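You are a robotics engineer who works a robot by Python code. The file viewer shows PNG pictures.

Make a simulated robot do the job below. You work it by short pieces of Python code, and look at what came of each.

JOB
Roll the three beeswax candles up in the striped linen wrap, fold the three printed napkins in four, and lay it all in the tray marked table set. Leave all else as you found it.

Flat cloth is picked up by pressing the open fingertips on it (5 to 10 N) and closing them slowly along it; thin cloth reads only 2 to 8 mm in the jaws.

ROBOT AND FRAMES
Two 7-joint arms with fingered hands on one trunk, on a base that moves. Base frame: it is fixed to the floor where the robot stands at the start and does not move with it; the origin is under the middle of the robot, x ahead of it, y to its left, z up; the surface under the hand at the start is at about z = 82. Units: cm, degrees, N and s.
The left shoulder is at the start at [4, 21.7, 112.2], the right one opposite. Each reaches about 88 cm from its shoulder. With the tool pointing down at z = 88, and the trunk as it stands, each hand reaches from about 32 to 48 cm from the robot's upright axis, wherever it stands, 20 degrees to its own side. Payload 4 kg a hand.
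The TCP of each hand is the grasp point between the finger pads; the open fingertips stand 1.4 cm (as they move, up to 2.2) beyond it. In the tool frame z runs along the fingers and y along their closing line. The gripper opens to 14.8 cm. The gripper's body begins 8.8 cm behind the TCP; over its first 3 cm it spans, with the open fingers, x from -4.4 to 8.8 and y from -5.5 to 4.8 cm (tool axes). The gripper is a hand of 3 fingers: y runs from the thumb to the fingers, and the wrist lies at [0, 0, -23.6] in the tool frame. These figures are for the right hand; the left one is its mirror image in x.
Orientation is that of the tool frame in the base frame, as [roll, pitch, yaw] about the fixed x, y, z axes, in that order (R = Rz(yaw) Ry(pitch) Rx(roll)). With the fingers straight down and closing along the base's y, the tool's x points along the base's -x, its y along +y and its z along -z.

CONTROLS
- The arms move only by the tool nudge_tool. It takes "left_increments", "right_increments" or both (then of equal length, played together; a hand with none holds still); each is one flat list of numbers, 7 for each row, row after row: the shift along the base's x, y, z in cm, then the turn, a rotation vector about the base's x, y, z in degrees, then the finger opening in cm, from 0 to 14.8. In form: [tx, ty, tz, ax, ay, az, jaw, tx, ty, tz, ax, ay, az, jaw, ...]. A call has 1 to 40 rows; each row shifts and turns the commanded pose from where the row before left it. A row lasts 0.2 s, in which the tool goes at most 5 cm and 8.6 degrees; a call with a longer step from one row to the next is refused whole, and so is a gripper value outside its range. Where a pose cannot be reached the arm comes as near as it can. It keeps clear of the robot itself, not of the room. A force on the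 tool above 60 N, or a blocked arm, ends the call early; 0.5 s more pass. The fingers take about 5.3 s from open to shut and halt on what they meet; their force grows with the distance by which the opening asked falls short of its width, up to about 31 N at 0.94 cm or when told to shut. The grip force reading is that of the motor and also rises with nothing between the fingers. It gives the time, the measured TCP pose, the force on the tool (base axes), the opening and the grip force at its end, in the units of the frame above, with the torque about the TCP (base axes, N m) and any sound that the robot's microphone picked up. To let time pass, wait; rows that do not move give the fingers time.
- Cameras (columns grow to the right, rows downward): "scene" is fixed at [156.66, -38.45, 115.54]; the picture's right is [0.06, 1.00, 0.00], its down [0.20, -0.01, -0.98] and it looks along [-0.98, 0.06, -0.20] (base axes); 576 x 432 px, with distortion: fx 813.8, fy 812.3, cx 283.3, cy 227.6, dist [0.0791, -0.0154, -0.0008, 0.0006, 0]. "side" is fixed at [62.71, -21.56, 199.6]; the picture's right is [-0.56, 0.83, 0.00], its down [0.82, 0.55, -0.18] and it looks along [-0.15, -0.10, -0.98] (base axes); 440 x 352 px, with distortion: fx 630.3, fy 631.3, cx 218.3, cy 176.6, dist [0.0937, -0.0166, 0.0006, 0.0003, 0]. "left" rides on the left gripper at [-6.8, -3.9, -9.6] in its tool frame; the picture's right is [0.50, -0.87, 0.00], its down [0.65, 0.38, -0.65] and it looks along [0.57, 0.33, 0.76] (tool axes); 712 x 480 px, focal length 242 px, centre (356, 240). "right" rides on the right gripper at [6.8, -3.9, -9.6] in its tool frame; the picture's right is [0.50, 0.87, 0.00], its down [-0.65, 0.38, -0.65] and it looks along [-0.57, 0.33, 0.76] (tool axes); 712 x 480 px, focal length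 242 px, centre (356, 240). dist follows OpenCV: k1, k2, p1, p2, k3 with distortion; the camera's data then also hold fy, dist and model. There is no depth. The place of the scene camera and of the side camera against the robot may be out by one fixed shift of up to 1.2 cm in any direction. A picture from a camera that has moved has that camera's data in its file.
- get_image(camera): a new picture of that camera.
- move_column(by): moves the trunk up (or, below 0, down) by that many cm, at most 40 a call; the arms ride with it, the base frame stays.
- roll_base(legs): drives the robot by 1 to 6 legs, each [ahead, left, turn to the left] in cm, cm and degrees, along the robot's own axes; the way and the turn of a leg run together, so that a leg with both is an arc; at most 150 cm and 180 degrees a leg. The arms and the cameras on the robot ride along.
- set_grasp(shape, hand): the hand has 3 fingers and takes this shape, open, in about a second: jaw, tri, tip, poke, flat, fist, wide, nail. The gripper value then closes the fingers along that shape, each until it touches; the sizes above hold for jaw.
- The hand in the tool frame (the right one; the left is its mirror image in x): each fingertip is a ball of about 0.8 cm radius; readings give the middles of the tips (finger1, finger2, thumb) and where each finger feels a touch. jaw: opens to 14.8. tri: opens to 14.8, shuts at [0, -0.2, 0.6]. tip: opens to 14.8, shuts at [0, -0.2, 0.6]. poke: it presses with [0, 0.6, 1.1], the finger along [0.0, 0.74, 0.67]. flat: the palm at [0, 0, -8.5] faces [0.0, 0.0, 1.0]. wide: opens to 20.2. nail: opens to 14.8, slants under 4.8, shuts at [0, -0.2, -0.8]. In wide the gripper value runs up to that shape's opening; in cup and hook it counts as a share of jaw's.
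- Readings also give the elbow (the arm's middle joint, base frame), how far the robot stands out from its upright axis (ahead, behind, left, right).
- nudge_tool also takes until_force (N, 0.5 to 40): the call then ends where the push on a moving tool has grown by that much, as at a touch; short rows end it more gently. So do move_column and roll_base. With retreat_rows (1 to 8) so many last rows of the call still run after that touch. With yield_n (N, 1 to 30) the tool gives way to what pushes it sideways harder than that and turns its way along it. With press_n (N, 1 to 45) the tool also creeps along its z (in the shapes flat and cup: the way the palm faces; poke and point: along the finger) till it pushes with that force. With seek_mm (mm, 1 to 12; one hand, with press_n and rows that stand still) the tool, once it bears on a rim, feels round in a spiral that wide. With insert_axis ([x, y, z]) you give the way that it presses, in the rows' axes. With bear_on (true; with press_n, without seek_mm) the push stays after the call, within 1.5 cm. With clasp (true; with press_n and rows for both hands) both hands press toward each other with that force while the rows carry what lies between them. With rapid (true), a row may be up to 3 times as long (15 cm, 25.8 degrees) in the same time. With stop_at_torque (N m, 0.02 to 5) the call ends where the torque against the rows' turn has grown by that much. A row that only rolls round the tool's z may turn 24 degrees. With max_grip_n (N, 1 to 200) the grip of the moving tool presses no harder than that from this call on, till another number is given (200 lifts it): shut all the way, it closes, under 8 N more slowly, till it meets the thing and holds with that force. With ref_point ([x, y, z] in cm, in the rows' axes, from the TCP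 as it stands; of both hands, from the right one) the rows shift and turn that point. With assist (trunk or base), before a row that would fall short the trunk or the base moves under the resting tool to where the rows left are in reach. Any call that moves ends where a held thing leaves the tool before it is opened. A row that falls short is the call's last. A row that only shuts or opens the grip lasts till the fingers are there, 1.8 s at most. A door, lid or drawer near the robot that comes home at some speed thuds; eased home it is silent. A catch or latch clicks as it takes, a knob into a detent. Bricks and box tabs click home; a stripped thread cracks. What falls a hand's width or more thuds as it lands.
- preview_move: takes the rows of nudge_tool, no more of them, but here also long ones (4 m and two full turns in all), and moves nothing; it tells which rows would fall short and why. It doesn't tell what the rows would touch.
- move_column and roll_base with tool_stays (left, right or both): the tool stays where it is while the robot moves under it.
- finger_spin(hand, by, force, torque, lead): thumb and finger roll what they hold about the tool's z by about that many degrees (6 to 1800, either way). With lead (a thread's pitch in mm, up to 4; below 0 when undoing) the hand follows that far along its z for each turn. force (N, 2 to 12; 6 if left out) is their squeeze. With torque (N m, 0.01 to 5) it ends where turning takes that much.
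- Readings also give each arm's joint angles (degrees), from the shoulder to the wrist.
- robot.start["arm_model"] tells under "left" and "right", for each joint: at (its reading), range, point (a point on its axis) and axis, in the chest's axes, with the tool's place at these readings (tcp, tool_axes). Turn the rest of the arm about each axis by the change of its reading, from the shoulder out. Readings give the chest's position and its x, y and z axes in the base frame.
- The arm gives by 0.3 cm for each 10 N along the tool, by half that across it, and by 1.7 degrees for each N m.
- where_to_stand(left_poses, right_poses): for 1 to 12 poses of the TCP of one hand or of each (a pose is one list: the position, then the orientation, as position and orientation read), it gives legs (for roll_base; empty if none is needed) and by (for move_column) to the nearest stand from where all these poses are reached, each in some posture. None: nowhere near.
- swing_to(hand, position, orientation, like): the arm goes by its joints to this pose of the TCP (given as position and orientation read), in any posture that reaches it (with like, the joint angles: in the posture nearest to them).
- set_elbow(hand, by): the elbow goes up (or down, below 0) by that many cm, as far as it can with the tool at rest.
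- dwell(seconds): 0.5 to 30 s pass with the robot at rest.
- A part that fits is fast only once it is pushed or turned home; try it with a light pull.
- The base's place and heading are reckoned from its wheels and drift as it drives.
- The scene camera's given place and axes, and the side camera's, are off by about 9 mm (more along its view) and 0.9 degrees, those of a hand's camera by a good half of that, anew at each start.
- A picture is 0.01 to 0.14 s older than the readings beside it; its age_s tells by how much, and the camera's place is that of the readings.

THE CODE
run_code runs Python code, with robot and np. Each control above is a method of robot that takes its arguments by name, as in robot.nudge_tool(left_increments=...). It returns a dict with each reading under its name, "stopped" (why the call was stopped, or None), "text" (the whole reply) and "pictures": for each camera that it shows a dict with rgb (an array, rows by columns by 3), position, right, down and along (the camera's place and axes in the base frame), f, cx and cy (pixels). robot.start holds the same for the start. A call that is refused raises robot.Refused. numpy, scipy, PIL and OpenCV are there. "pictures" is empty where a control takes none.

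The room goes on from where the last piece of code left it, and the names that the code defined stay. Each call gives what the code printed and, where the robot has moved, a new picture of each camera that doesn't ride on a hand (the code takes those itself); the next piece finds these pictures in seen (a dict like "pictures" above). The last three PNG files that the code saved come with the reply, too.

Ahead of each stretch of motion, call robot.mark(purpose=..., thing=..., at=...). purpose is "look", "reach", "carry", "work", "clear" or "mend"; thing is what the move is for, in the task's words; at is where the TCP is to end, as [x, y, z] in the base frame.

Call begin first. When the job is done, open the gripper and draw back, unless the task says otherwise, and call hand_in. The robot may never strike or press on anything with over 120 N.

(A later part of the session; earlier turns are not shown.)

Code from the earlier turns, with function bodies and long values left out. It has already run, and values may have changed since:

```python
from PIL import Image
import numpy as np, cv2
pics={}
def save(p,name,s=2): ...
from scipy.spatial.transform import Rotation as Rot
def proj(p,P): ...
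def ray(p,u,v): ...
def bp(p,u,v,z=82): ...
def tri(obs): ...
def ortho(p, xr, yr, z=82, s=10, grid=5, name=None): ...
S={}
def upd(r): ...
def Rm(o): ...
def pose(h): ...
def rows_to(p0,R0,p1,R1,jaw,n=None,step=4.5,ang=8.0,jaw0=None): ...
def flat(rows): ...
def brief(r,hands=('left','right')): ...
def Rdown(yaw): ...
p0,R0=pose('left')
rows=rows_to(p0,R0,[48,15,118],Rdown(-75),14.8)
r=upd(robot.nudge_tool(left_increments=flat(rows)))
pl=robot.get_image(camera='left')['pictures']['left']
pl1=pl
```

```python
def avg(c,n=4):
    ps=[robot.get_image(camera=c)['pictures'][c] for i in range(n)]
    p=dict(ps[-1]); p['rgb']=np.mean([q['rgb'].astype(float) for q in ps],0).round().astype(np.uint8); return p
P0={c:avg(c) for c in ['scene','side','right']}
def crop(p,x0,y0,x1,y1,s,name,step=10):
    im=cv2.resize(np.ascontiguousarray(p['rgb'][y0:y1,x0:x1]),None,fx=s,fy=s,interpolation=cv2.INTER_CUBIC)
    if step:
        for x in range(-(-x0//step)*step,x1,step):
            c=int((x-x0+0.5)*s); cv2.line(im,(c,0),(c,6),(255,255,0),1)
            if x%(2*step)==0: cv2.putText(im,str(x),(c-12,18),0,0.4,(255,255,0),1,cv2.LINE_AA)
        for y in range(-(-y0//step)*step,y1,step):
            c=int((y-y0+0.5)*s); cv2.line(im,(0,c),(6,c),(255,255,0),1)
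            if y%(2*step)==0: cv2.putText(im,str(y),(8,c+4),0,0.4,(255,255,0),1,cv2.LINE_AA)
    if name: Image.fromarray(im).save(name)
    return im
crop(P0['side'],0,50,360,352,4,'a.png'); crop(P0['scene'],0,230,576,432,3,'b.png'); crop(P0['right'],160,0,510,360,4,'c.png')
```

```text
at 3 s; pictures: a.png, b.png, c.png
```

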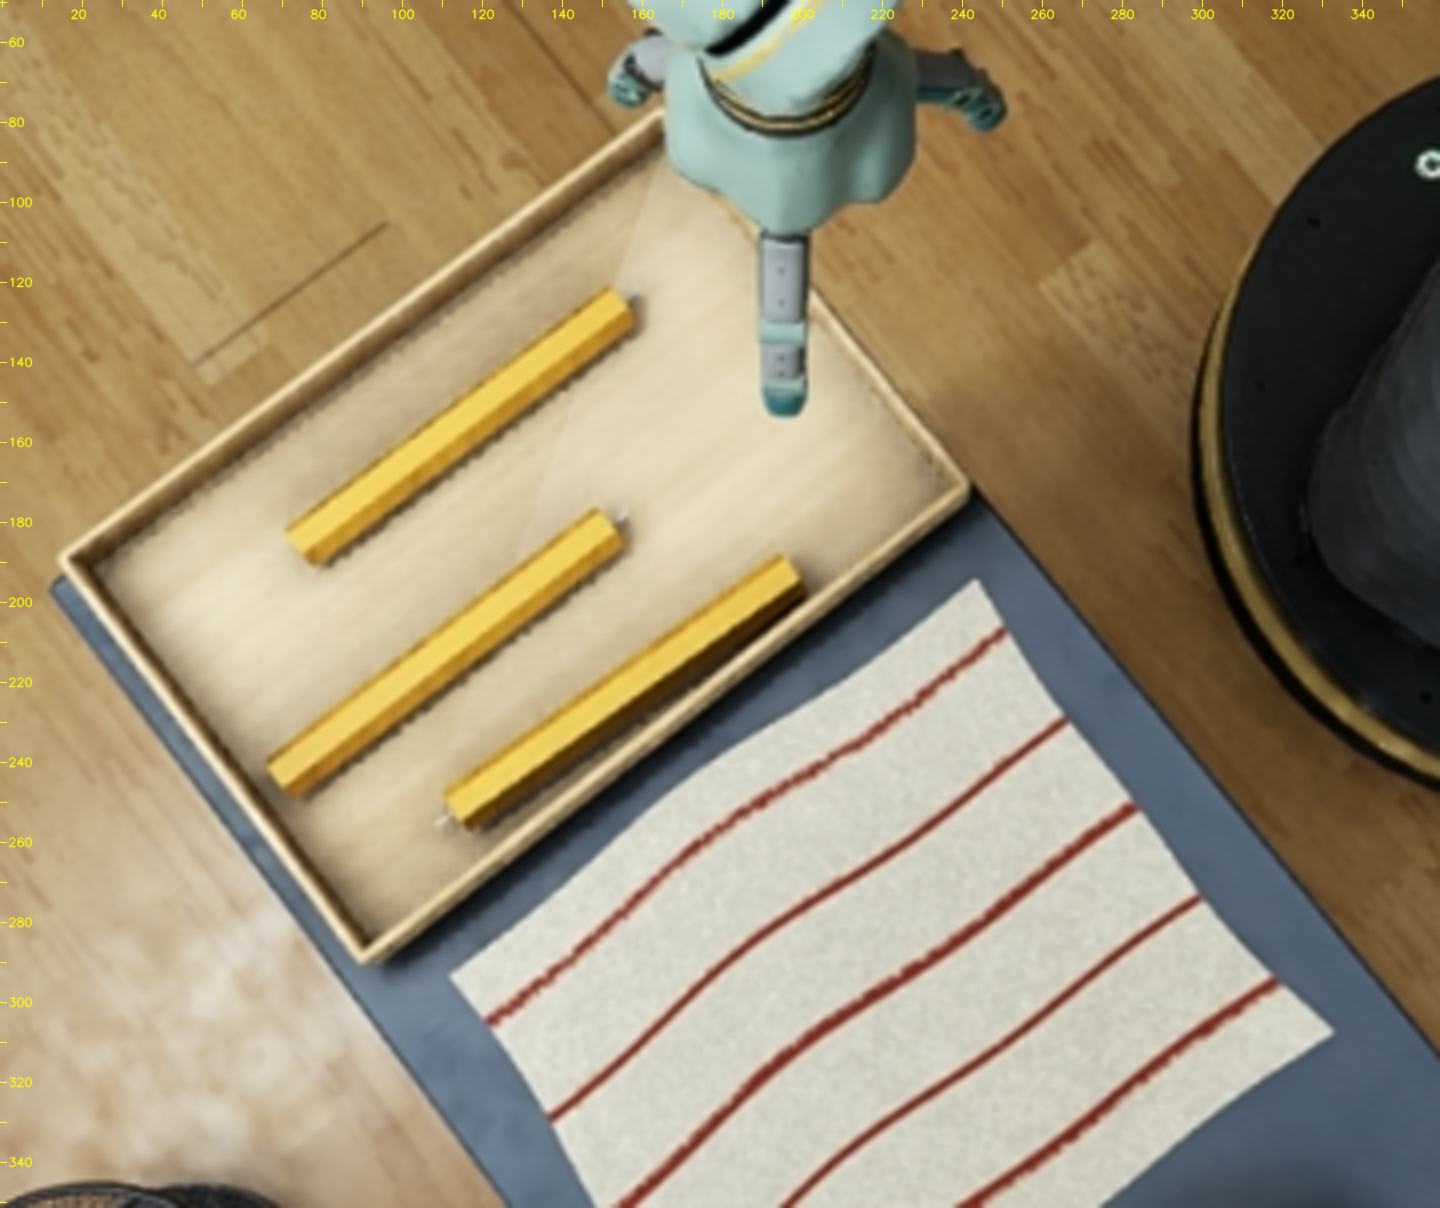

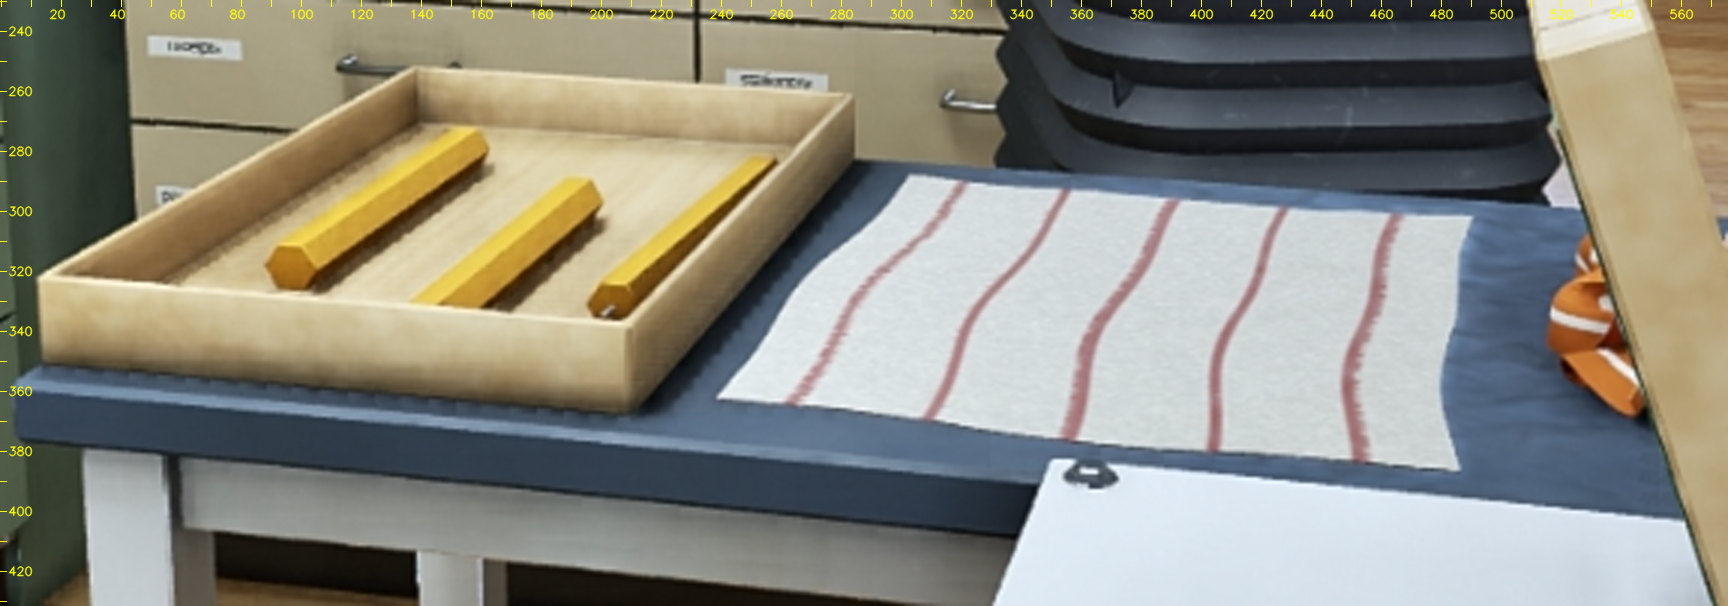

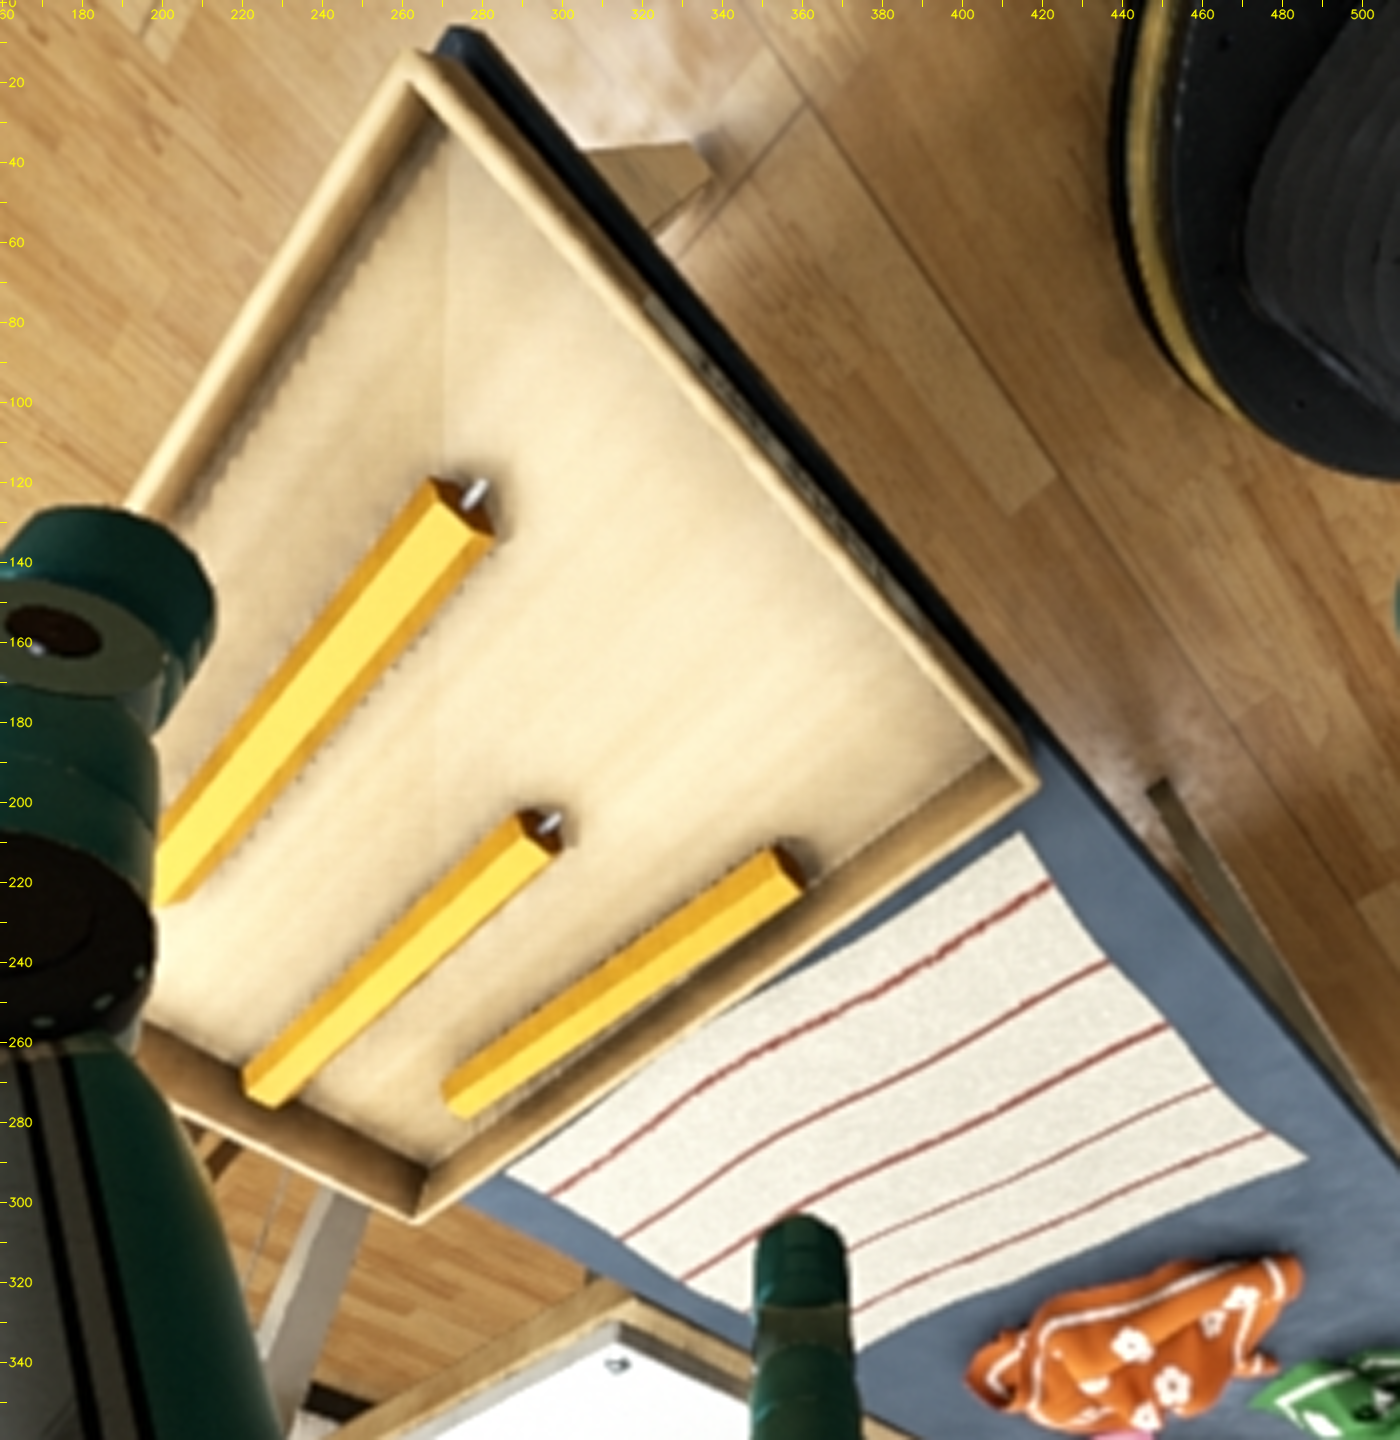

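```python
from scipy.optimize import least_squares
def px(X,Y,x0,y0,s): return (x0+X/s-0.5,y0+Y/s-0.5)
O={'side':dict(wNR=(976,578),wFR=(450,975),wNL=(1335,1031),tNL=(971,487),tFL=(366,965),tFR=(58,558),c3n=(620,302),c3f=(303,546),c2n=(610,527),c2f=(285,780),c1n=(792,573),c1f=(458,810),s1=(1006,629),s2=(1066,720),s3=(1136,805),s4=(1200,898),s5=(1279,983),f1=(489,1023),f2=(551,1119)),
'scene':dict(wNR=(908,175),wFR=(717,398),wNL=(1473,216),wFL=(1460,471),tNL=(853,94),tFL=(630,323),tFR=(38,277),tNR=(414,66),s1=(962,182),s2=(1066,190),s3=(1174,200),s4=(1284,208),s5=(1396,214),f1=(792,404),f2=(929,419),f3=(1069,438),c3n=(462,128),c3f=(290,245),c2n=(577,178),c1n=(765,157),c1f=(611,286)),
'right':dict(wNR=(1019,831),wFR=(503,1172),wNL=(1309,1158),tNL=(1041,785),tFL=(415,1224),tNR=(408,52),s1=(1052,883),s2=(1108,962),s3=(1167,1025),s4=(1213,1084),s5=(1266,1133),f1=(551,1195),f2=(622,1240),f3=(682,1281),c3n=(453,520),c2n=(537,843),c2f=(261,1101),c1n=(786,878),c1f=(460,1112)),
'left':dict(wNL=(610,323),wNR=(1205,197),s1=(1137,201),s2=(1013,219),s3=(891,247),s4=(776,266),s5=(670,297))}
CR={'side':(0,50,4),'scene':(0,230,3),'right':(160,0,4),'left':(0,0,2)}
O={c:{k:px(*v,*CR[c]) for k,v in d.items()} for c,d in O.items()}
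cams={'side':P0['side'],'scene':P0['scene'],'right':P0['right'],'left':pics['left']}
names=sorted({k for d in O.values() for k in d})
X0={}
for k in names:
    ob=[(cams[c],*O[c][k]) for c in O if k in O[c]]
    if len(ob)>1: X0[k],e=tri(ob); print(k,X0[k].round(2),e)
    else: X0[k]=bp(*ob[0])
def corr(p,v):
    # v: shift and small turn in the camera's own axes
    q=dict(p); A=np.stack([p['right'],p['down'],p['along']],1)
    q['position']=p['position']+A@v[:3]; B=A@Rot.from_rotvec(v[3:6],degrees=True).as_matrix()
    q['right'],q['down'],q['along']=B.T; return q
cl=list(cams)
def res(x):
    out=[]
    X={k:x[24+3*i:27+3*i] for i,k in enumerate(names)}
    for j,c in enumerate(cl):
        v=x[6*j:6*j+6]; q=corr(cams[c],v)
        for k,uv in O[c].items(): out+=list((proj(q,X[k])-uv)/0.6)
        sp,sr=(0.8,0.55) if c in('side','scene') else (0.3,0.3)
        out+=list(v[:3]/sp)+list(v[3:]/sr)
    for k in names:
        if k[0] in 'wsf': out.append((X[k][2]-x[-3])/0.05)
        if k[0]=='t': out.append((X[k][2]-x[-2])/0.05)
        if k[0]=='c': out.append((X[k][2]-x[-1])/0.05)
    return np.array(out)
x0=np.r_[np.zeros(24),np.concatenate([X0[k] for k in names]),82,86,85]
sol=least_squares(res,x0,loss='soft_l1'); x=sol.x
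CAL={c:x[6*j:6*j+6].copy() for j,c in enumerate(cl)}
print({c:v.round(2) for c,v in CAL.items()},x[-3:],np.abs(sol.fun).max(),sol.cost)
X={k:x[24+3*i:27+3*i] for i,k in enumerate(names)}
for k in names: print(k,X[k].round(2))
```

```text
c1f [ 66.71 -41.51  84.95] [0.56, 0.98, 0.79]
c1n [ 49.03 -35.24  85.  ] [0.98, 0.94, 0.83]
c2f [ 70.42 -48.63  84.18] [0.0, 0.0]
c2n [ 52.04 -43.46  84.92] [0.89, 1.14, 0.89]
c3f [ 61.38 -54.69  85.45] [0.7, 0.7]
c3n [ 43.11 -49.22  84.98] [0.82, 1.23, 0.88]
f1 [ 73.64 -35.02  82.72] [0.6, 0.78, 0.77]
f2 [ 75.45 -30.25  82.8 ] [0.64, 0.75, 0.76]
f3 [ 76.23 -25.78  82.85] [0.32, 0.32]
s1 [ 45.32 -25.42  82.5 ] [0.92, 1.31, 0.5, 0.84]
s2 [ 47.29 -20.75  82.62] [0.97, 1.27, 0.5, 0.87]
s3 [ 48.79 -15.94  82.6 ] [0.95, 1.23, 0.51, 0.89]
s4 [ 50.64 -11.25  82.71] [1.03, 1.2, 0.64, 0.92]
s5 [51.88 -6.41 82.84] [1.03, 1.19, 0.69, 0.89]
tFL [ 74.36 -40.75  86.05] [0.58, 0.84, 0.68]
tFR [ 67.91 -62.92  86.5 ] [0.49, 0.49]
tNL [ 41.25 -30.64  86.13] [1.07, 0.97, 0.82]
tNR [ 33.9  -52.76  86.19] [0.87, 0.87]
wFR [ 72.95 -37.75  82.74] [0.55, 0.76, 0.7]
wNL [52.24 -3.16 82.88] [1.04, 1.04, 0.77, 0.78]
wNR [ 44.08 -27.93  82.48] [0.93, 1.3, 0.44, 0.86]
{'side': array([ 0.39, -0.44, -0.51,  0.16,  0.29, -0.37]), 'scene': array([ 0.19,  0.53,  0.02, -0.09,  0.78, -0.07]), 'right': array([-0.01,  0.19,  0.07,  0.1 ,  0.38,  0.27]), 'left': array([ 0.17, -0.02,  0.07, -0.  ,  0.05,  0.11])} [82.26505657 85.60073299 84.55340585] 1.939237172222145 21.183685861806996
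c1f [ 66.2  -40.82  84.54]
c1n [ 48.6  -34.41  84.55]
c2f [ 69.49 -48.18  84.57]
c2n [ 51.46 -42.73  84.55]
c3f [ 60.34 -53.93  84.55]
c3n [ 42.59 -48.43  84.56]
f1 [ 73.21 -34.27  82.25]
f2 [ 75.05 -29.48  82.27]
f3 [ 77.13 -24.78  82.28]
s1 [ 45.03 -24.77  82.26]
s2 [ 46.95 -20.11  82.29]
s3 [ 48.45 -15.26  82.25]
s4 [ 50.27 -10.5   82.26]
s5 [51.5  -5.56 82.27]
tFL [ 73.82 -40.05  85.61]
tFR [ 66.93 -62.18  85.6 ]
tNL [ 40.76 -29.71  85.58]
tNR [ 33.91 -51.75  85.61]
wFL [ 80.58 -12.07  82.27]
wFR [ 72.49 -37.    82.26]
wNL [51.89 -2.26 82.26]
wNR [ 43.77 -27.26  82.25]
at 3 s; pictures: none, as the robot has not moved
```

```python
TH=-17.3
RT=Rot.from_euler('z',TH,degrees=True)   # table frame -> base frame
def toT(p): return RT.inv().apply(np.asarray(p,float))
def toB(p): return RT.apply(np.asarray(p,float))
def camT(p,c):
    q=corr(p,CAL[c])
    for k in('position','right','down','along'): q[k]=toT(q[k])
    return q
def look(c,n=1):
    return camT(avg(c,n) if n>1 else robot.get_image(camera=c)['pictures'][c],c)
for k in names:
    if k[0] in 'ctw': print(k,toT(X[k]).round(2))
AM=robot.start['arm_model']
def fk(h,q,full=False):
    m=AM[h]; R=np.eye(3); t=np.zeros(3); pts=[];axs=[]
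    for i in range(7):
        a=np.array(m['axis'][i]);a=a/np.linalg.norm(a);p=np.array(m['point'][i])
        pts.append(R@p+t);axs.append(R@a)
        Ri=Rot.from_rotvec(a*np.radians(q[i]-m['at'][i])).as_matrix()
        t=t+R@(p-Ri@p);R=R@Ri
    P=R@np.array(m['tcp'])+t; A=R@np.array(m['tool_axes']).T
    return (P,A,np.array(pts),np.array(axs)) if full else (P,A)
P,A=fk('left',S['left_joint angles']); C=np.array(S['chest axes']).T
print(C@P+S['chest position'],Rot.from_matrix(C@A).as_euler('xyz',degrees=True))
def ik(h,P,R,q0,it=80):
    q=np.array(q0,float); rg=np.array(AM[h]['range'])+[4,-4]
    for i in range(it):
        p,A,pts,axs=fk(h,q,True)
        e=np.r_[P-p,20*(R*Rot.from_matrix(A).inv()).as_rotvec()]
        if np.linalg.norm(e)<0.05: break
        J=np.vstack([np.cross(axs,p-pts).T,20*axs.T])
        free=np.ones(7,bool)
        for k in range(3):
            Jf=J*free; dq=np.degrees(Jf.T@np.linalg.solve(Jf@Jf.T+4*np.eye(6),e))
            bad=((q+dq<rg[:,0])|(q+dq>rg[:,1]))&free&((q<=rg[:,0]+1e-6)|(q>=rg[:,1]-1e-6))
            if not bad.any(): break
            free&=~bad
        dq*=min(1,15/max(1e-9,np.abs(dq).max())); q=np.clip(q+dq,rg[:,0],rg[:,1])
    return q,np.linalg.norm(e)
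for h in('left','right'):
    sg=1 if h=='left' else -1
    for x_,y_ in[(33,10),(45,10),(60,10),(45,35),(60,35),(45,-12),(55,-12)]:
        out=[]
        for yaw in(-90,0,90,180):
            q=np.array(AM[h]['at']);
            for yy in np.linspace(0,yaw,7): q,e=ik(h,np.array([x_,sg*y_,83.5-112.1]),Rdown(yy),q)
            out.append((round(e,1),q[3:].round().astype(int).tolist()))
        print(h,x_,y_,out)
pL=camT(pl1,'left'); ortho(pL,(40,95),(0,62),z=83,s=18,name='o1.png')
```

```text
c1f [ 75.35 -19.29  84.54]
c1n [ 56.64 -18.4   84.55]
c2f [ 80.68 -25.33  84.57]
c2n [ 61.84 -25.49  84.55]
c3f [ 73.65 -33.55  84.55]
c3n [ 55.07 -33.57  84.56]
tFL [ 82.39 -16.29  85.61]
tFR [ 82.39 -39.46  85.6 ]
tNL [ 47.75 -16.24  85.58]
tNR [ 47.77 -39.33  85.61]
wFL [80.53 12.44 82.27]
wFR [ 80.21 -13.76  82.26]
wNL [50.22 13.28 82.26]
wNR [ 49.9  -13.01  82.25]
[ 47.52354868  15.33040733 118.28166768] [179.81960299   0.25899623 104.9520594 ]
left 33 10 [(np.float64(0.0), [133, -118, 78, -96]), (np.float64(0.0), [133, -126, 95, -14]), (np.float64(0.0), [133, -137, 114, 65]), (np.float64(0.0), [133, -153, 136, 138])]
left 45 10 [(np.float64(0.0), [108, -110, 81, -124]), (np.float64(0.0), [108, -119, 93, -38]), (np.float64(0.0), [108, -130, 106, 46]), (np.float64(0.0), [108, -145, 123, 125])]
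left 60 10 [(np.float64(0.0), [64, -104, 89, -158]), (np.float64(0.0), [64, -110, 93, -70]), (np.float64(0.0), [64, -119, 99, 18]), (np.float64(0.0), [64, -131, 108, 104])]
left 45 35 [(np.float64(0.0), [107, -112, 84, -159]), (np.float64(0.0), [107, -117, 90, -71]), (np.float64(0.0), [107, -122, 97, 16]), (np.float64(0.0), [107, -128, 104, 103])]
left 60 35 [(np.float64(2.3), [74, -90, 70, -168]), (np.float64(0.0), [63, -107, 91, -95]), (np.float64(0.0), [63, -113, 96, -6]), (np.float64(0.0), [63, -121, 101, 82])]
left 45 -12 [(np.float64(0.0), [79, -106, 87, -121]), (np.float64(0.0), [79, -116, 95, -34]), (np.float64(0.0), [79, -129, 106, 51]), (np.float64(0.0), [79, -147, 121, 131])]
left 55 -12 [(np.float64(0.0), [45, -104, 93, -150]), (np.float64(0.0), [45, -110, 97, -61]), (np.float64(0.0), [45, -118, 101, 28]), (np.float64(0.0), [45, -129, 106, 115])]
right 33 10 [(np.float64(12.5), [140, 3, -17, 168]), (np.float64(6.2), [138, -107, 53, 168]), (np.float64(6.1), [139, -110, 53, 82]), (np.float64(6.1), [139, -110, 53, -8])]
right 45 10 [(np.float64(13.5), [112, -23, 20, 168]), (np.float64(7.9), [122, -99, 49, 153]), (np.float64(7.9), [122, -99, 49, 63]), (np.float64(7.9), [122, -99, 49, -27])]
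right 60 10 [(np.float64(16.2), [97, -32, 29, 168]), (np.float64(13.5), [106, -88, 41, 137]), (np.float64(13.5), [106, -89, 41, 47]), (np.float64(13.5), [106, -88, 41, -43])]
right 45 35 [(np.float64(4.0), [99, -43, 42, 168]), (np.float64(0.0), [106, -84, 52, 115]), (np.float64(0.0), [106, -86, 55, 25]), (np.float64(0.0), [106, -88, 56, -64])]
right 60 35 [(np.float64(5.5), [77, -53, 53, 168]), (np.float64(4.5), [82, -69, 52, 98]), (np.float64(4.6), [82, -69, 52, 8]), (np.float64(4.6), [82, -69, 52, -82])]
right 45 -12 [(np.float64(25.0), [136, 12, -19, 168]), (np.float64(23.0), [128, -97, 27, 168]), (np.float64(23.0), [126, -94, 30, 75]), (np.float64(22.9), [126, -91, 31, -18])]
right 55 -12 [(np.float64(27.3), [116, -5, 8, 168]), (np.float64(25.5), [121, -104, 35, 168]), (np.float64(25.5), [121, -103, 34, 78]), (np.float64(25.5), [118, -91, 27, -23])]
at 3 s; pictures: o1.png
```

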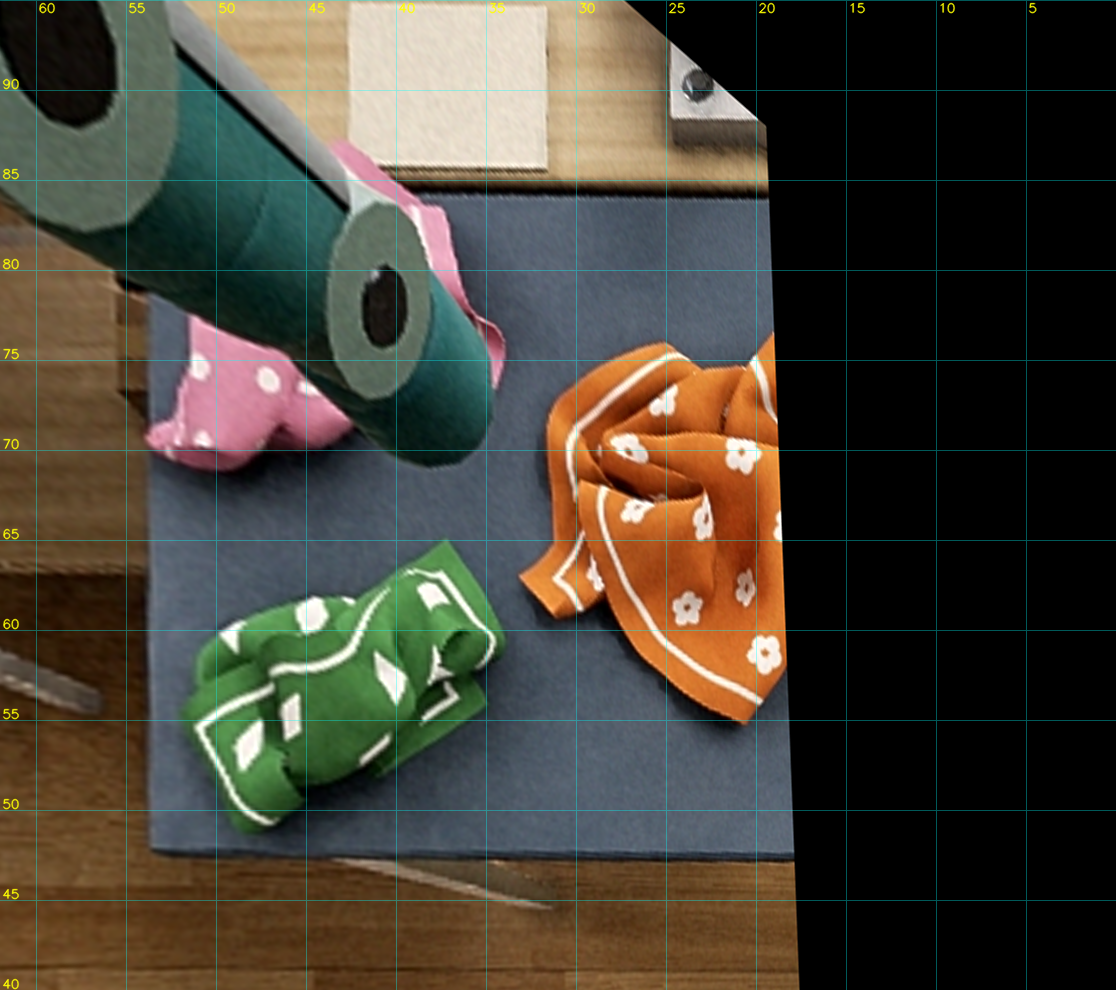

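```python
qL=np.array(AM['left']['at']); PL,AL,ptsL,_=fk('left',qL,True)
import itertools
for sg in itertools.product([1,-1],repeat=4):
    q=qL*np.array([1,1,sg[0],1,sg[1],sg[2],sg[3]])
    P,A,pts,_=fk('right',q,True)
    e=np.linalg.norm(pts*[1,-1,1]-ptsL,axis=1).max()
    if e<6: print(sg,e,P,Rot.from_matrix(A).as_euler('xyz',degrees=True))
p0,R0=pose('right')
for tgt,yaw in[((38,-25,100),0),((60,-25,90),0),((60,-25,90),90)]:
    rows=rows_to(p0,R0,toB(tgt),Rdown(yaw+TH),14.8)
    print(robot.preview_move(right_increments=flat(rows))['text'])
sd=camT(P0['side'],'side'); ortho(sd,(45,86),(-42,-10),z=84.5,s=28,name='o1.png',grid=2)
# label, rectified on the tray's near wall
pr=camT(P0['right'],'right')
U,Z=np.meshgrid(np.arange(-16,-40,-0.025),np.arange(86,81.5,-0.025))
uv=proj(pr,np.stack([np.full_like(U,47.75),U,Z],-1)).astype(np.float32)
Image.fromarray(np.clip(cv2.remap(pr['rgb'],uv[...,0],uv[...,1],cv2.INTER_CUBIC)*1.6,0,255).astype(np.uint8)).save('lab.png')
```

```text
(1, 1, 1, 1) 0.48863235973171093 [ 50.38033708   7.43761551 -15.8664568 ] [ 1.79978916e+02 -4.44601308e-01 -5.64409815e-02]
(1, 1, 1, -1) 0.48863235973171093 [ 50.37941226   7.44720154 -15.86646761] [-1.79559018e+02  6.16169193e-02 -1.00776287e+02]
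(1, -1, -1, 1) 2.794179222724161 [ 61.82987841   4.0327959  -12.51764366] [-149.17107093    3.09831722 -111.56405764]
(1, -1, -1, -1) 2.794179222724161 [ 61.83777841   4.03039149 -12.51268823] [170.18819995  29.52066715 144.27044288]
every row is in reach
right fingertips at the last pose, as now bent (base frame): [[23.2, -29.0, 99.6], [36.8, -33.3, 99.6], [26.3, -42.9, 99.6]]
every row is in reach
right fingertips at the last pose, as now bent (base frame): [[44.2, -35.6, 89.5], [57.7, -39.8, 89.6], [47.3, -49.5, 89.6]]
every row is in reach
right fingertips at the last pose, as now bent (base frame): [[43.7, -47.2, 89.6], [47.9, -33.6, 89.6], [57.5, -44.0, 89.6]]
at 3 s; pictures: scene, side, o1.png, lab.png
```

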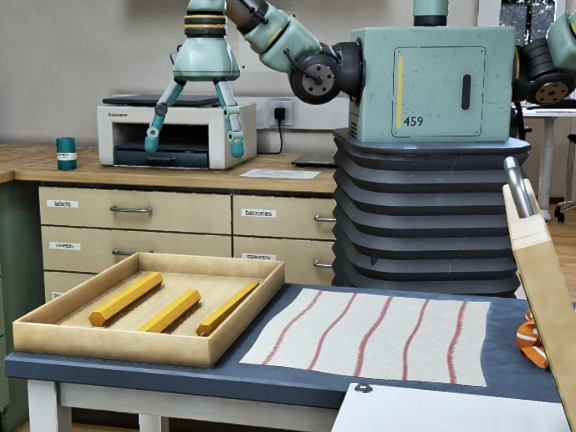

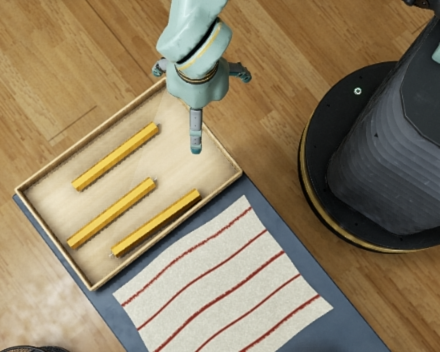

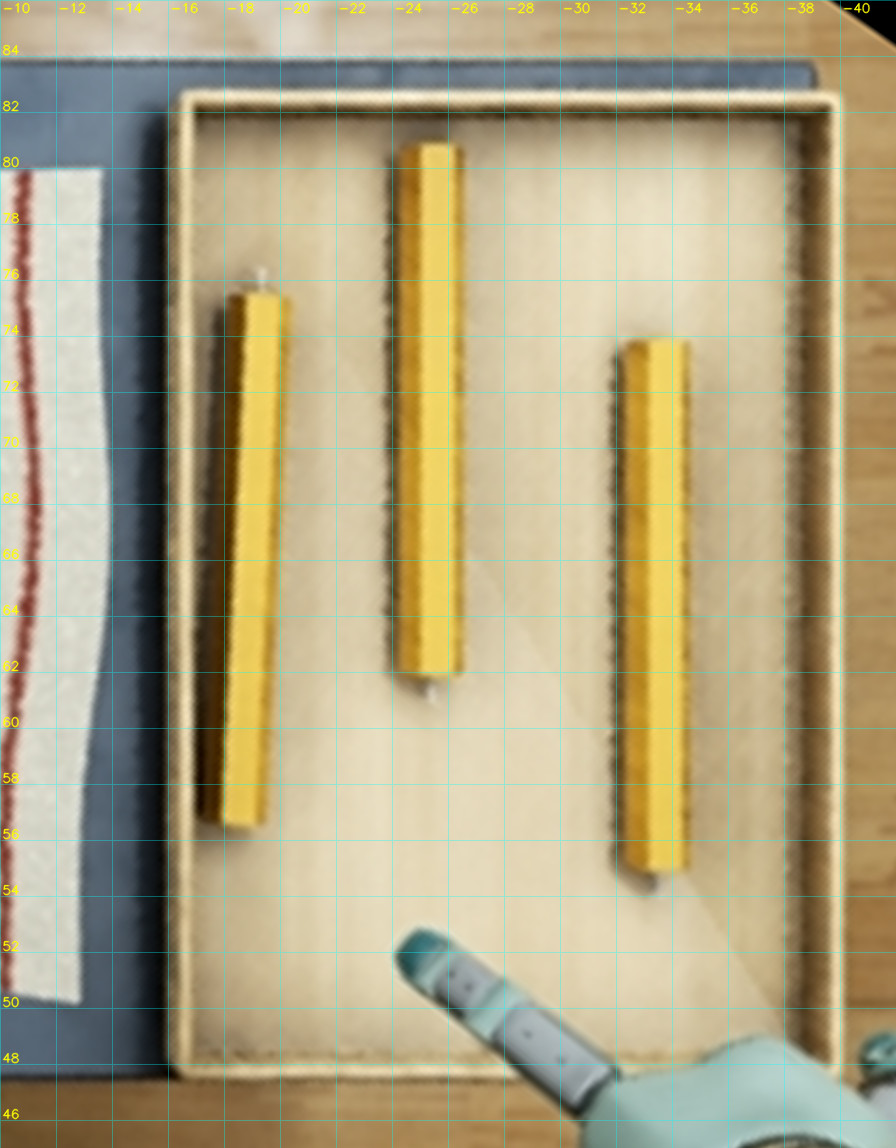

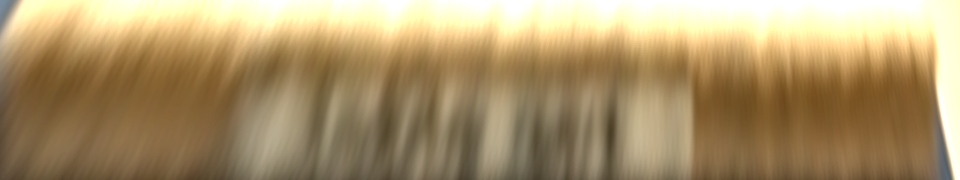

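```python
tg=toB([37,-25,93]); 
q,e=ik('right',tg-np.array(S['chest position']),Rdown(TH),[104,20,-98,100,-115,95,130]); print(q.round(),e)
robot.mark(purpose='look',thing='label of the tray marked table set',at=list(tg.round(1)))
r=upd(robot.swing_to(hand='right',position=[float(v) for v in tg],orientation=[float(v) for v in Rdown(TH).as_euler('xyz',degrees=True)],like=[float(v) for v in q])); brief(r); print(r['right_elbow'],r['chest position'])
pr=look('right',3); save(pr,'r.png')
uv=proj(pr,np.stack([np.full_like(U,47.75),U,Z],-1)).astype(np.float32)
Image.fromarray(np.clip(cv2.remap(pr['rgb'],uv[...,0],uv[...,1],cv2.INTER_CUBIC)*1.6,0,255).astype(np.uint8)).save('lab.png')
```

```text
[ 114.   82. -106.  140. -117.  113.  128.] 0.7155206088293313
t 8.3 stopped: None
  left [47.96, 15.04, 118.03] [-180.0, 0.1, 104.9] F [0.4, -1.5, 0.2] w 14.8 g 0.0 J [133.8, 26.3, -106.9, 81.4, -95.8, 124.2, -155.9]
  right [27.89, -34.85, 92.97] [179.9, 0.0, 162.8] F [1.0, -1.0, -0.4] w 14.8 g 0.0 J [107.6, 82.6, -97.3, 143.2, -119.0, 115.5, 129.7]
[11.4, -57.5, 114.2] [0.38, -0.13, 112.15]
at 8 s; pictures: scene, side, r.png, lab.png
```

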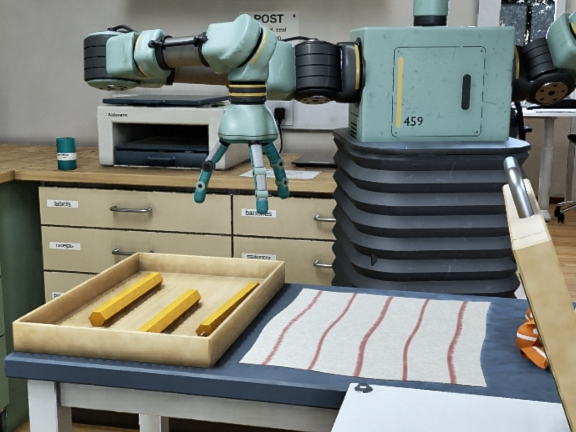

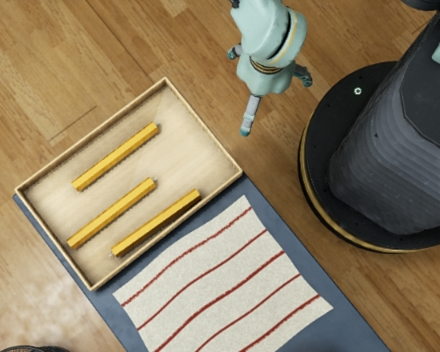

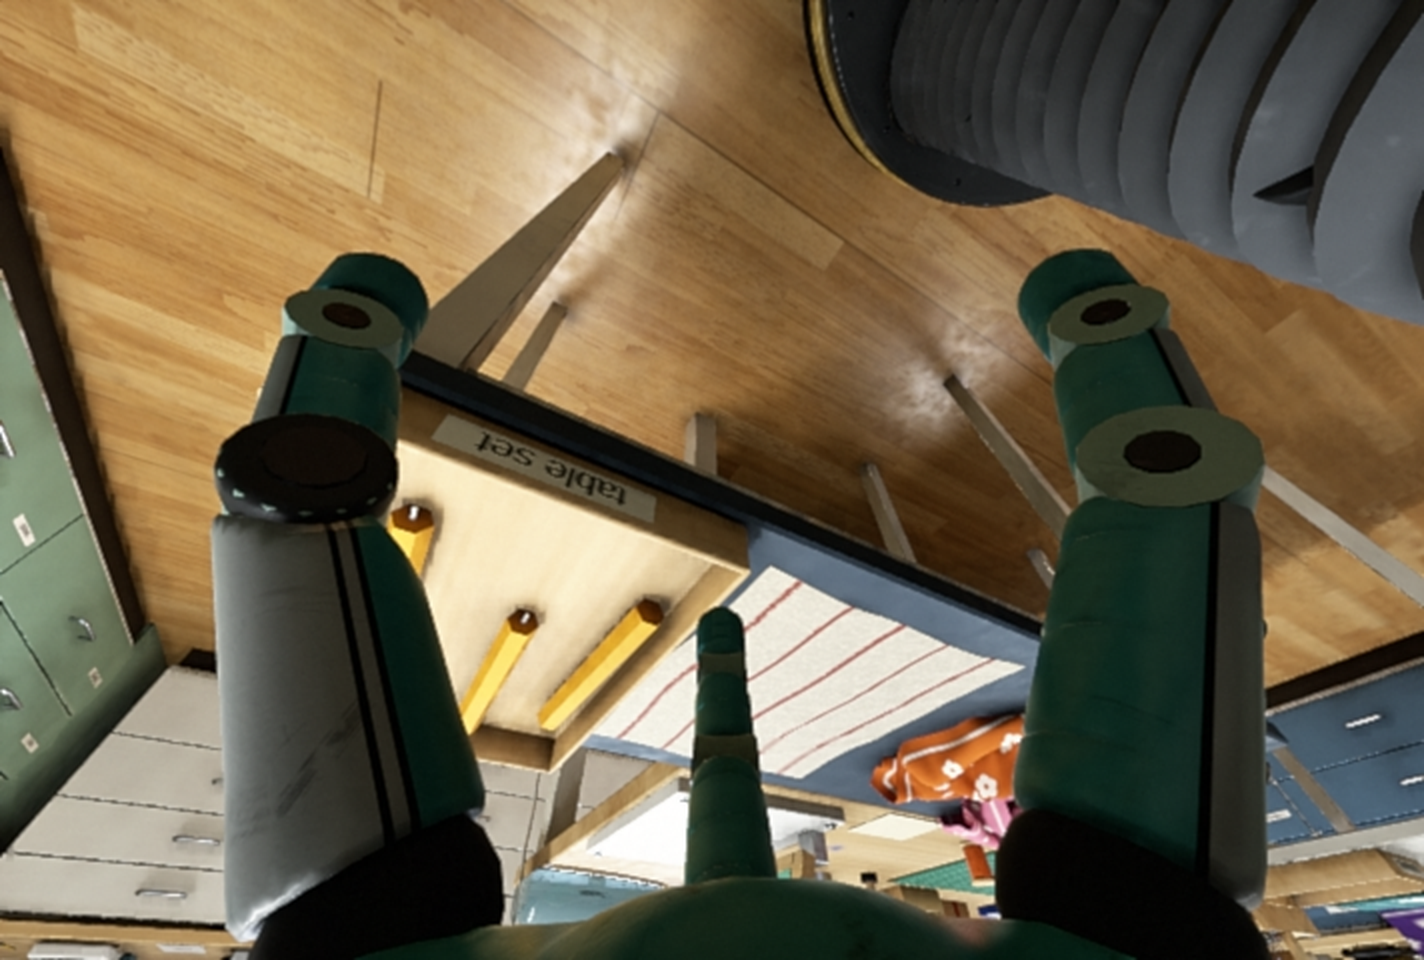

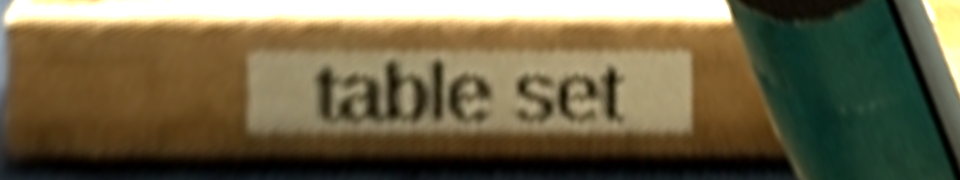

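```python
robot.mark(purpose='reach',thing='beeswax candles',at=list(toB([46.3,-30,93]).round(1)))
r=upd(robot.roll_base(legs=[[18.9,2.1,-17.5]])); brief(r); print(r['robot x, y, heading'],toT(r['chest position']))
def poseT(h):
    p,R=pose(h); return toT(p),RT.inv()*R
def yawT(h):
    p,R=poseT(h); return (R*Rm([180,0,180]).inv()).as_euler('xyz',degrees=True).round(1)
for h in('left','right'): print(poseT(h)[0].round(2),yawT(h))
pr=look('right',2); pl=look('left',2); save(pl,'l.png')
ortho(pr,(45,86),(-42,16),z=84.5,s=22,name='o1.png',grid=2)
ortho(pl,(40,95),(10,62),z=83,s=18,name='o2.png')
```

```text
t 10.9 stopped: None
  left [69.44, -0.7, 118.08] [180.0, 0.1, 87.6] F [0.0, -0.7, 0.5] w 14.8 g 0.0 J [133.8, 26.3, -106.9, 81.4, -95.8, 124.2, -155.9]
  right [35.48, -42.39, 93.01] [179.9, 0.0, 145.6] F [0.0, -1.4, 0.8] w 14.8 g 0.1 J [107.6, 82.6, -97.3, 143.3, -119.0, 115.5, 129.7]
[19.27, -0.72, -17.3] [ 18.95809567   4.77361588 112.15      ]
[ 66.51  19.98 118.08] [  0.   -0.1 -75.1]
[ 46.48 -29.92  93.01] [  0.1   0.  -17.1]
at 11 s; pictures: scene, side, l.png, o1.png, o2.png
```

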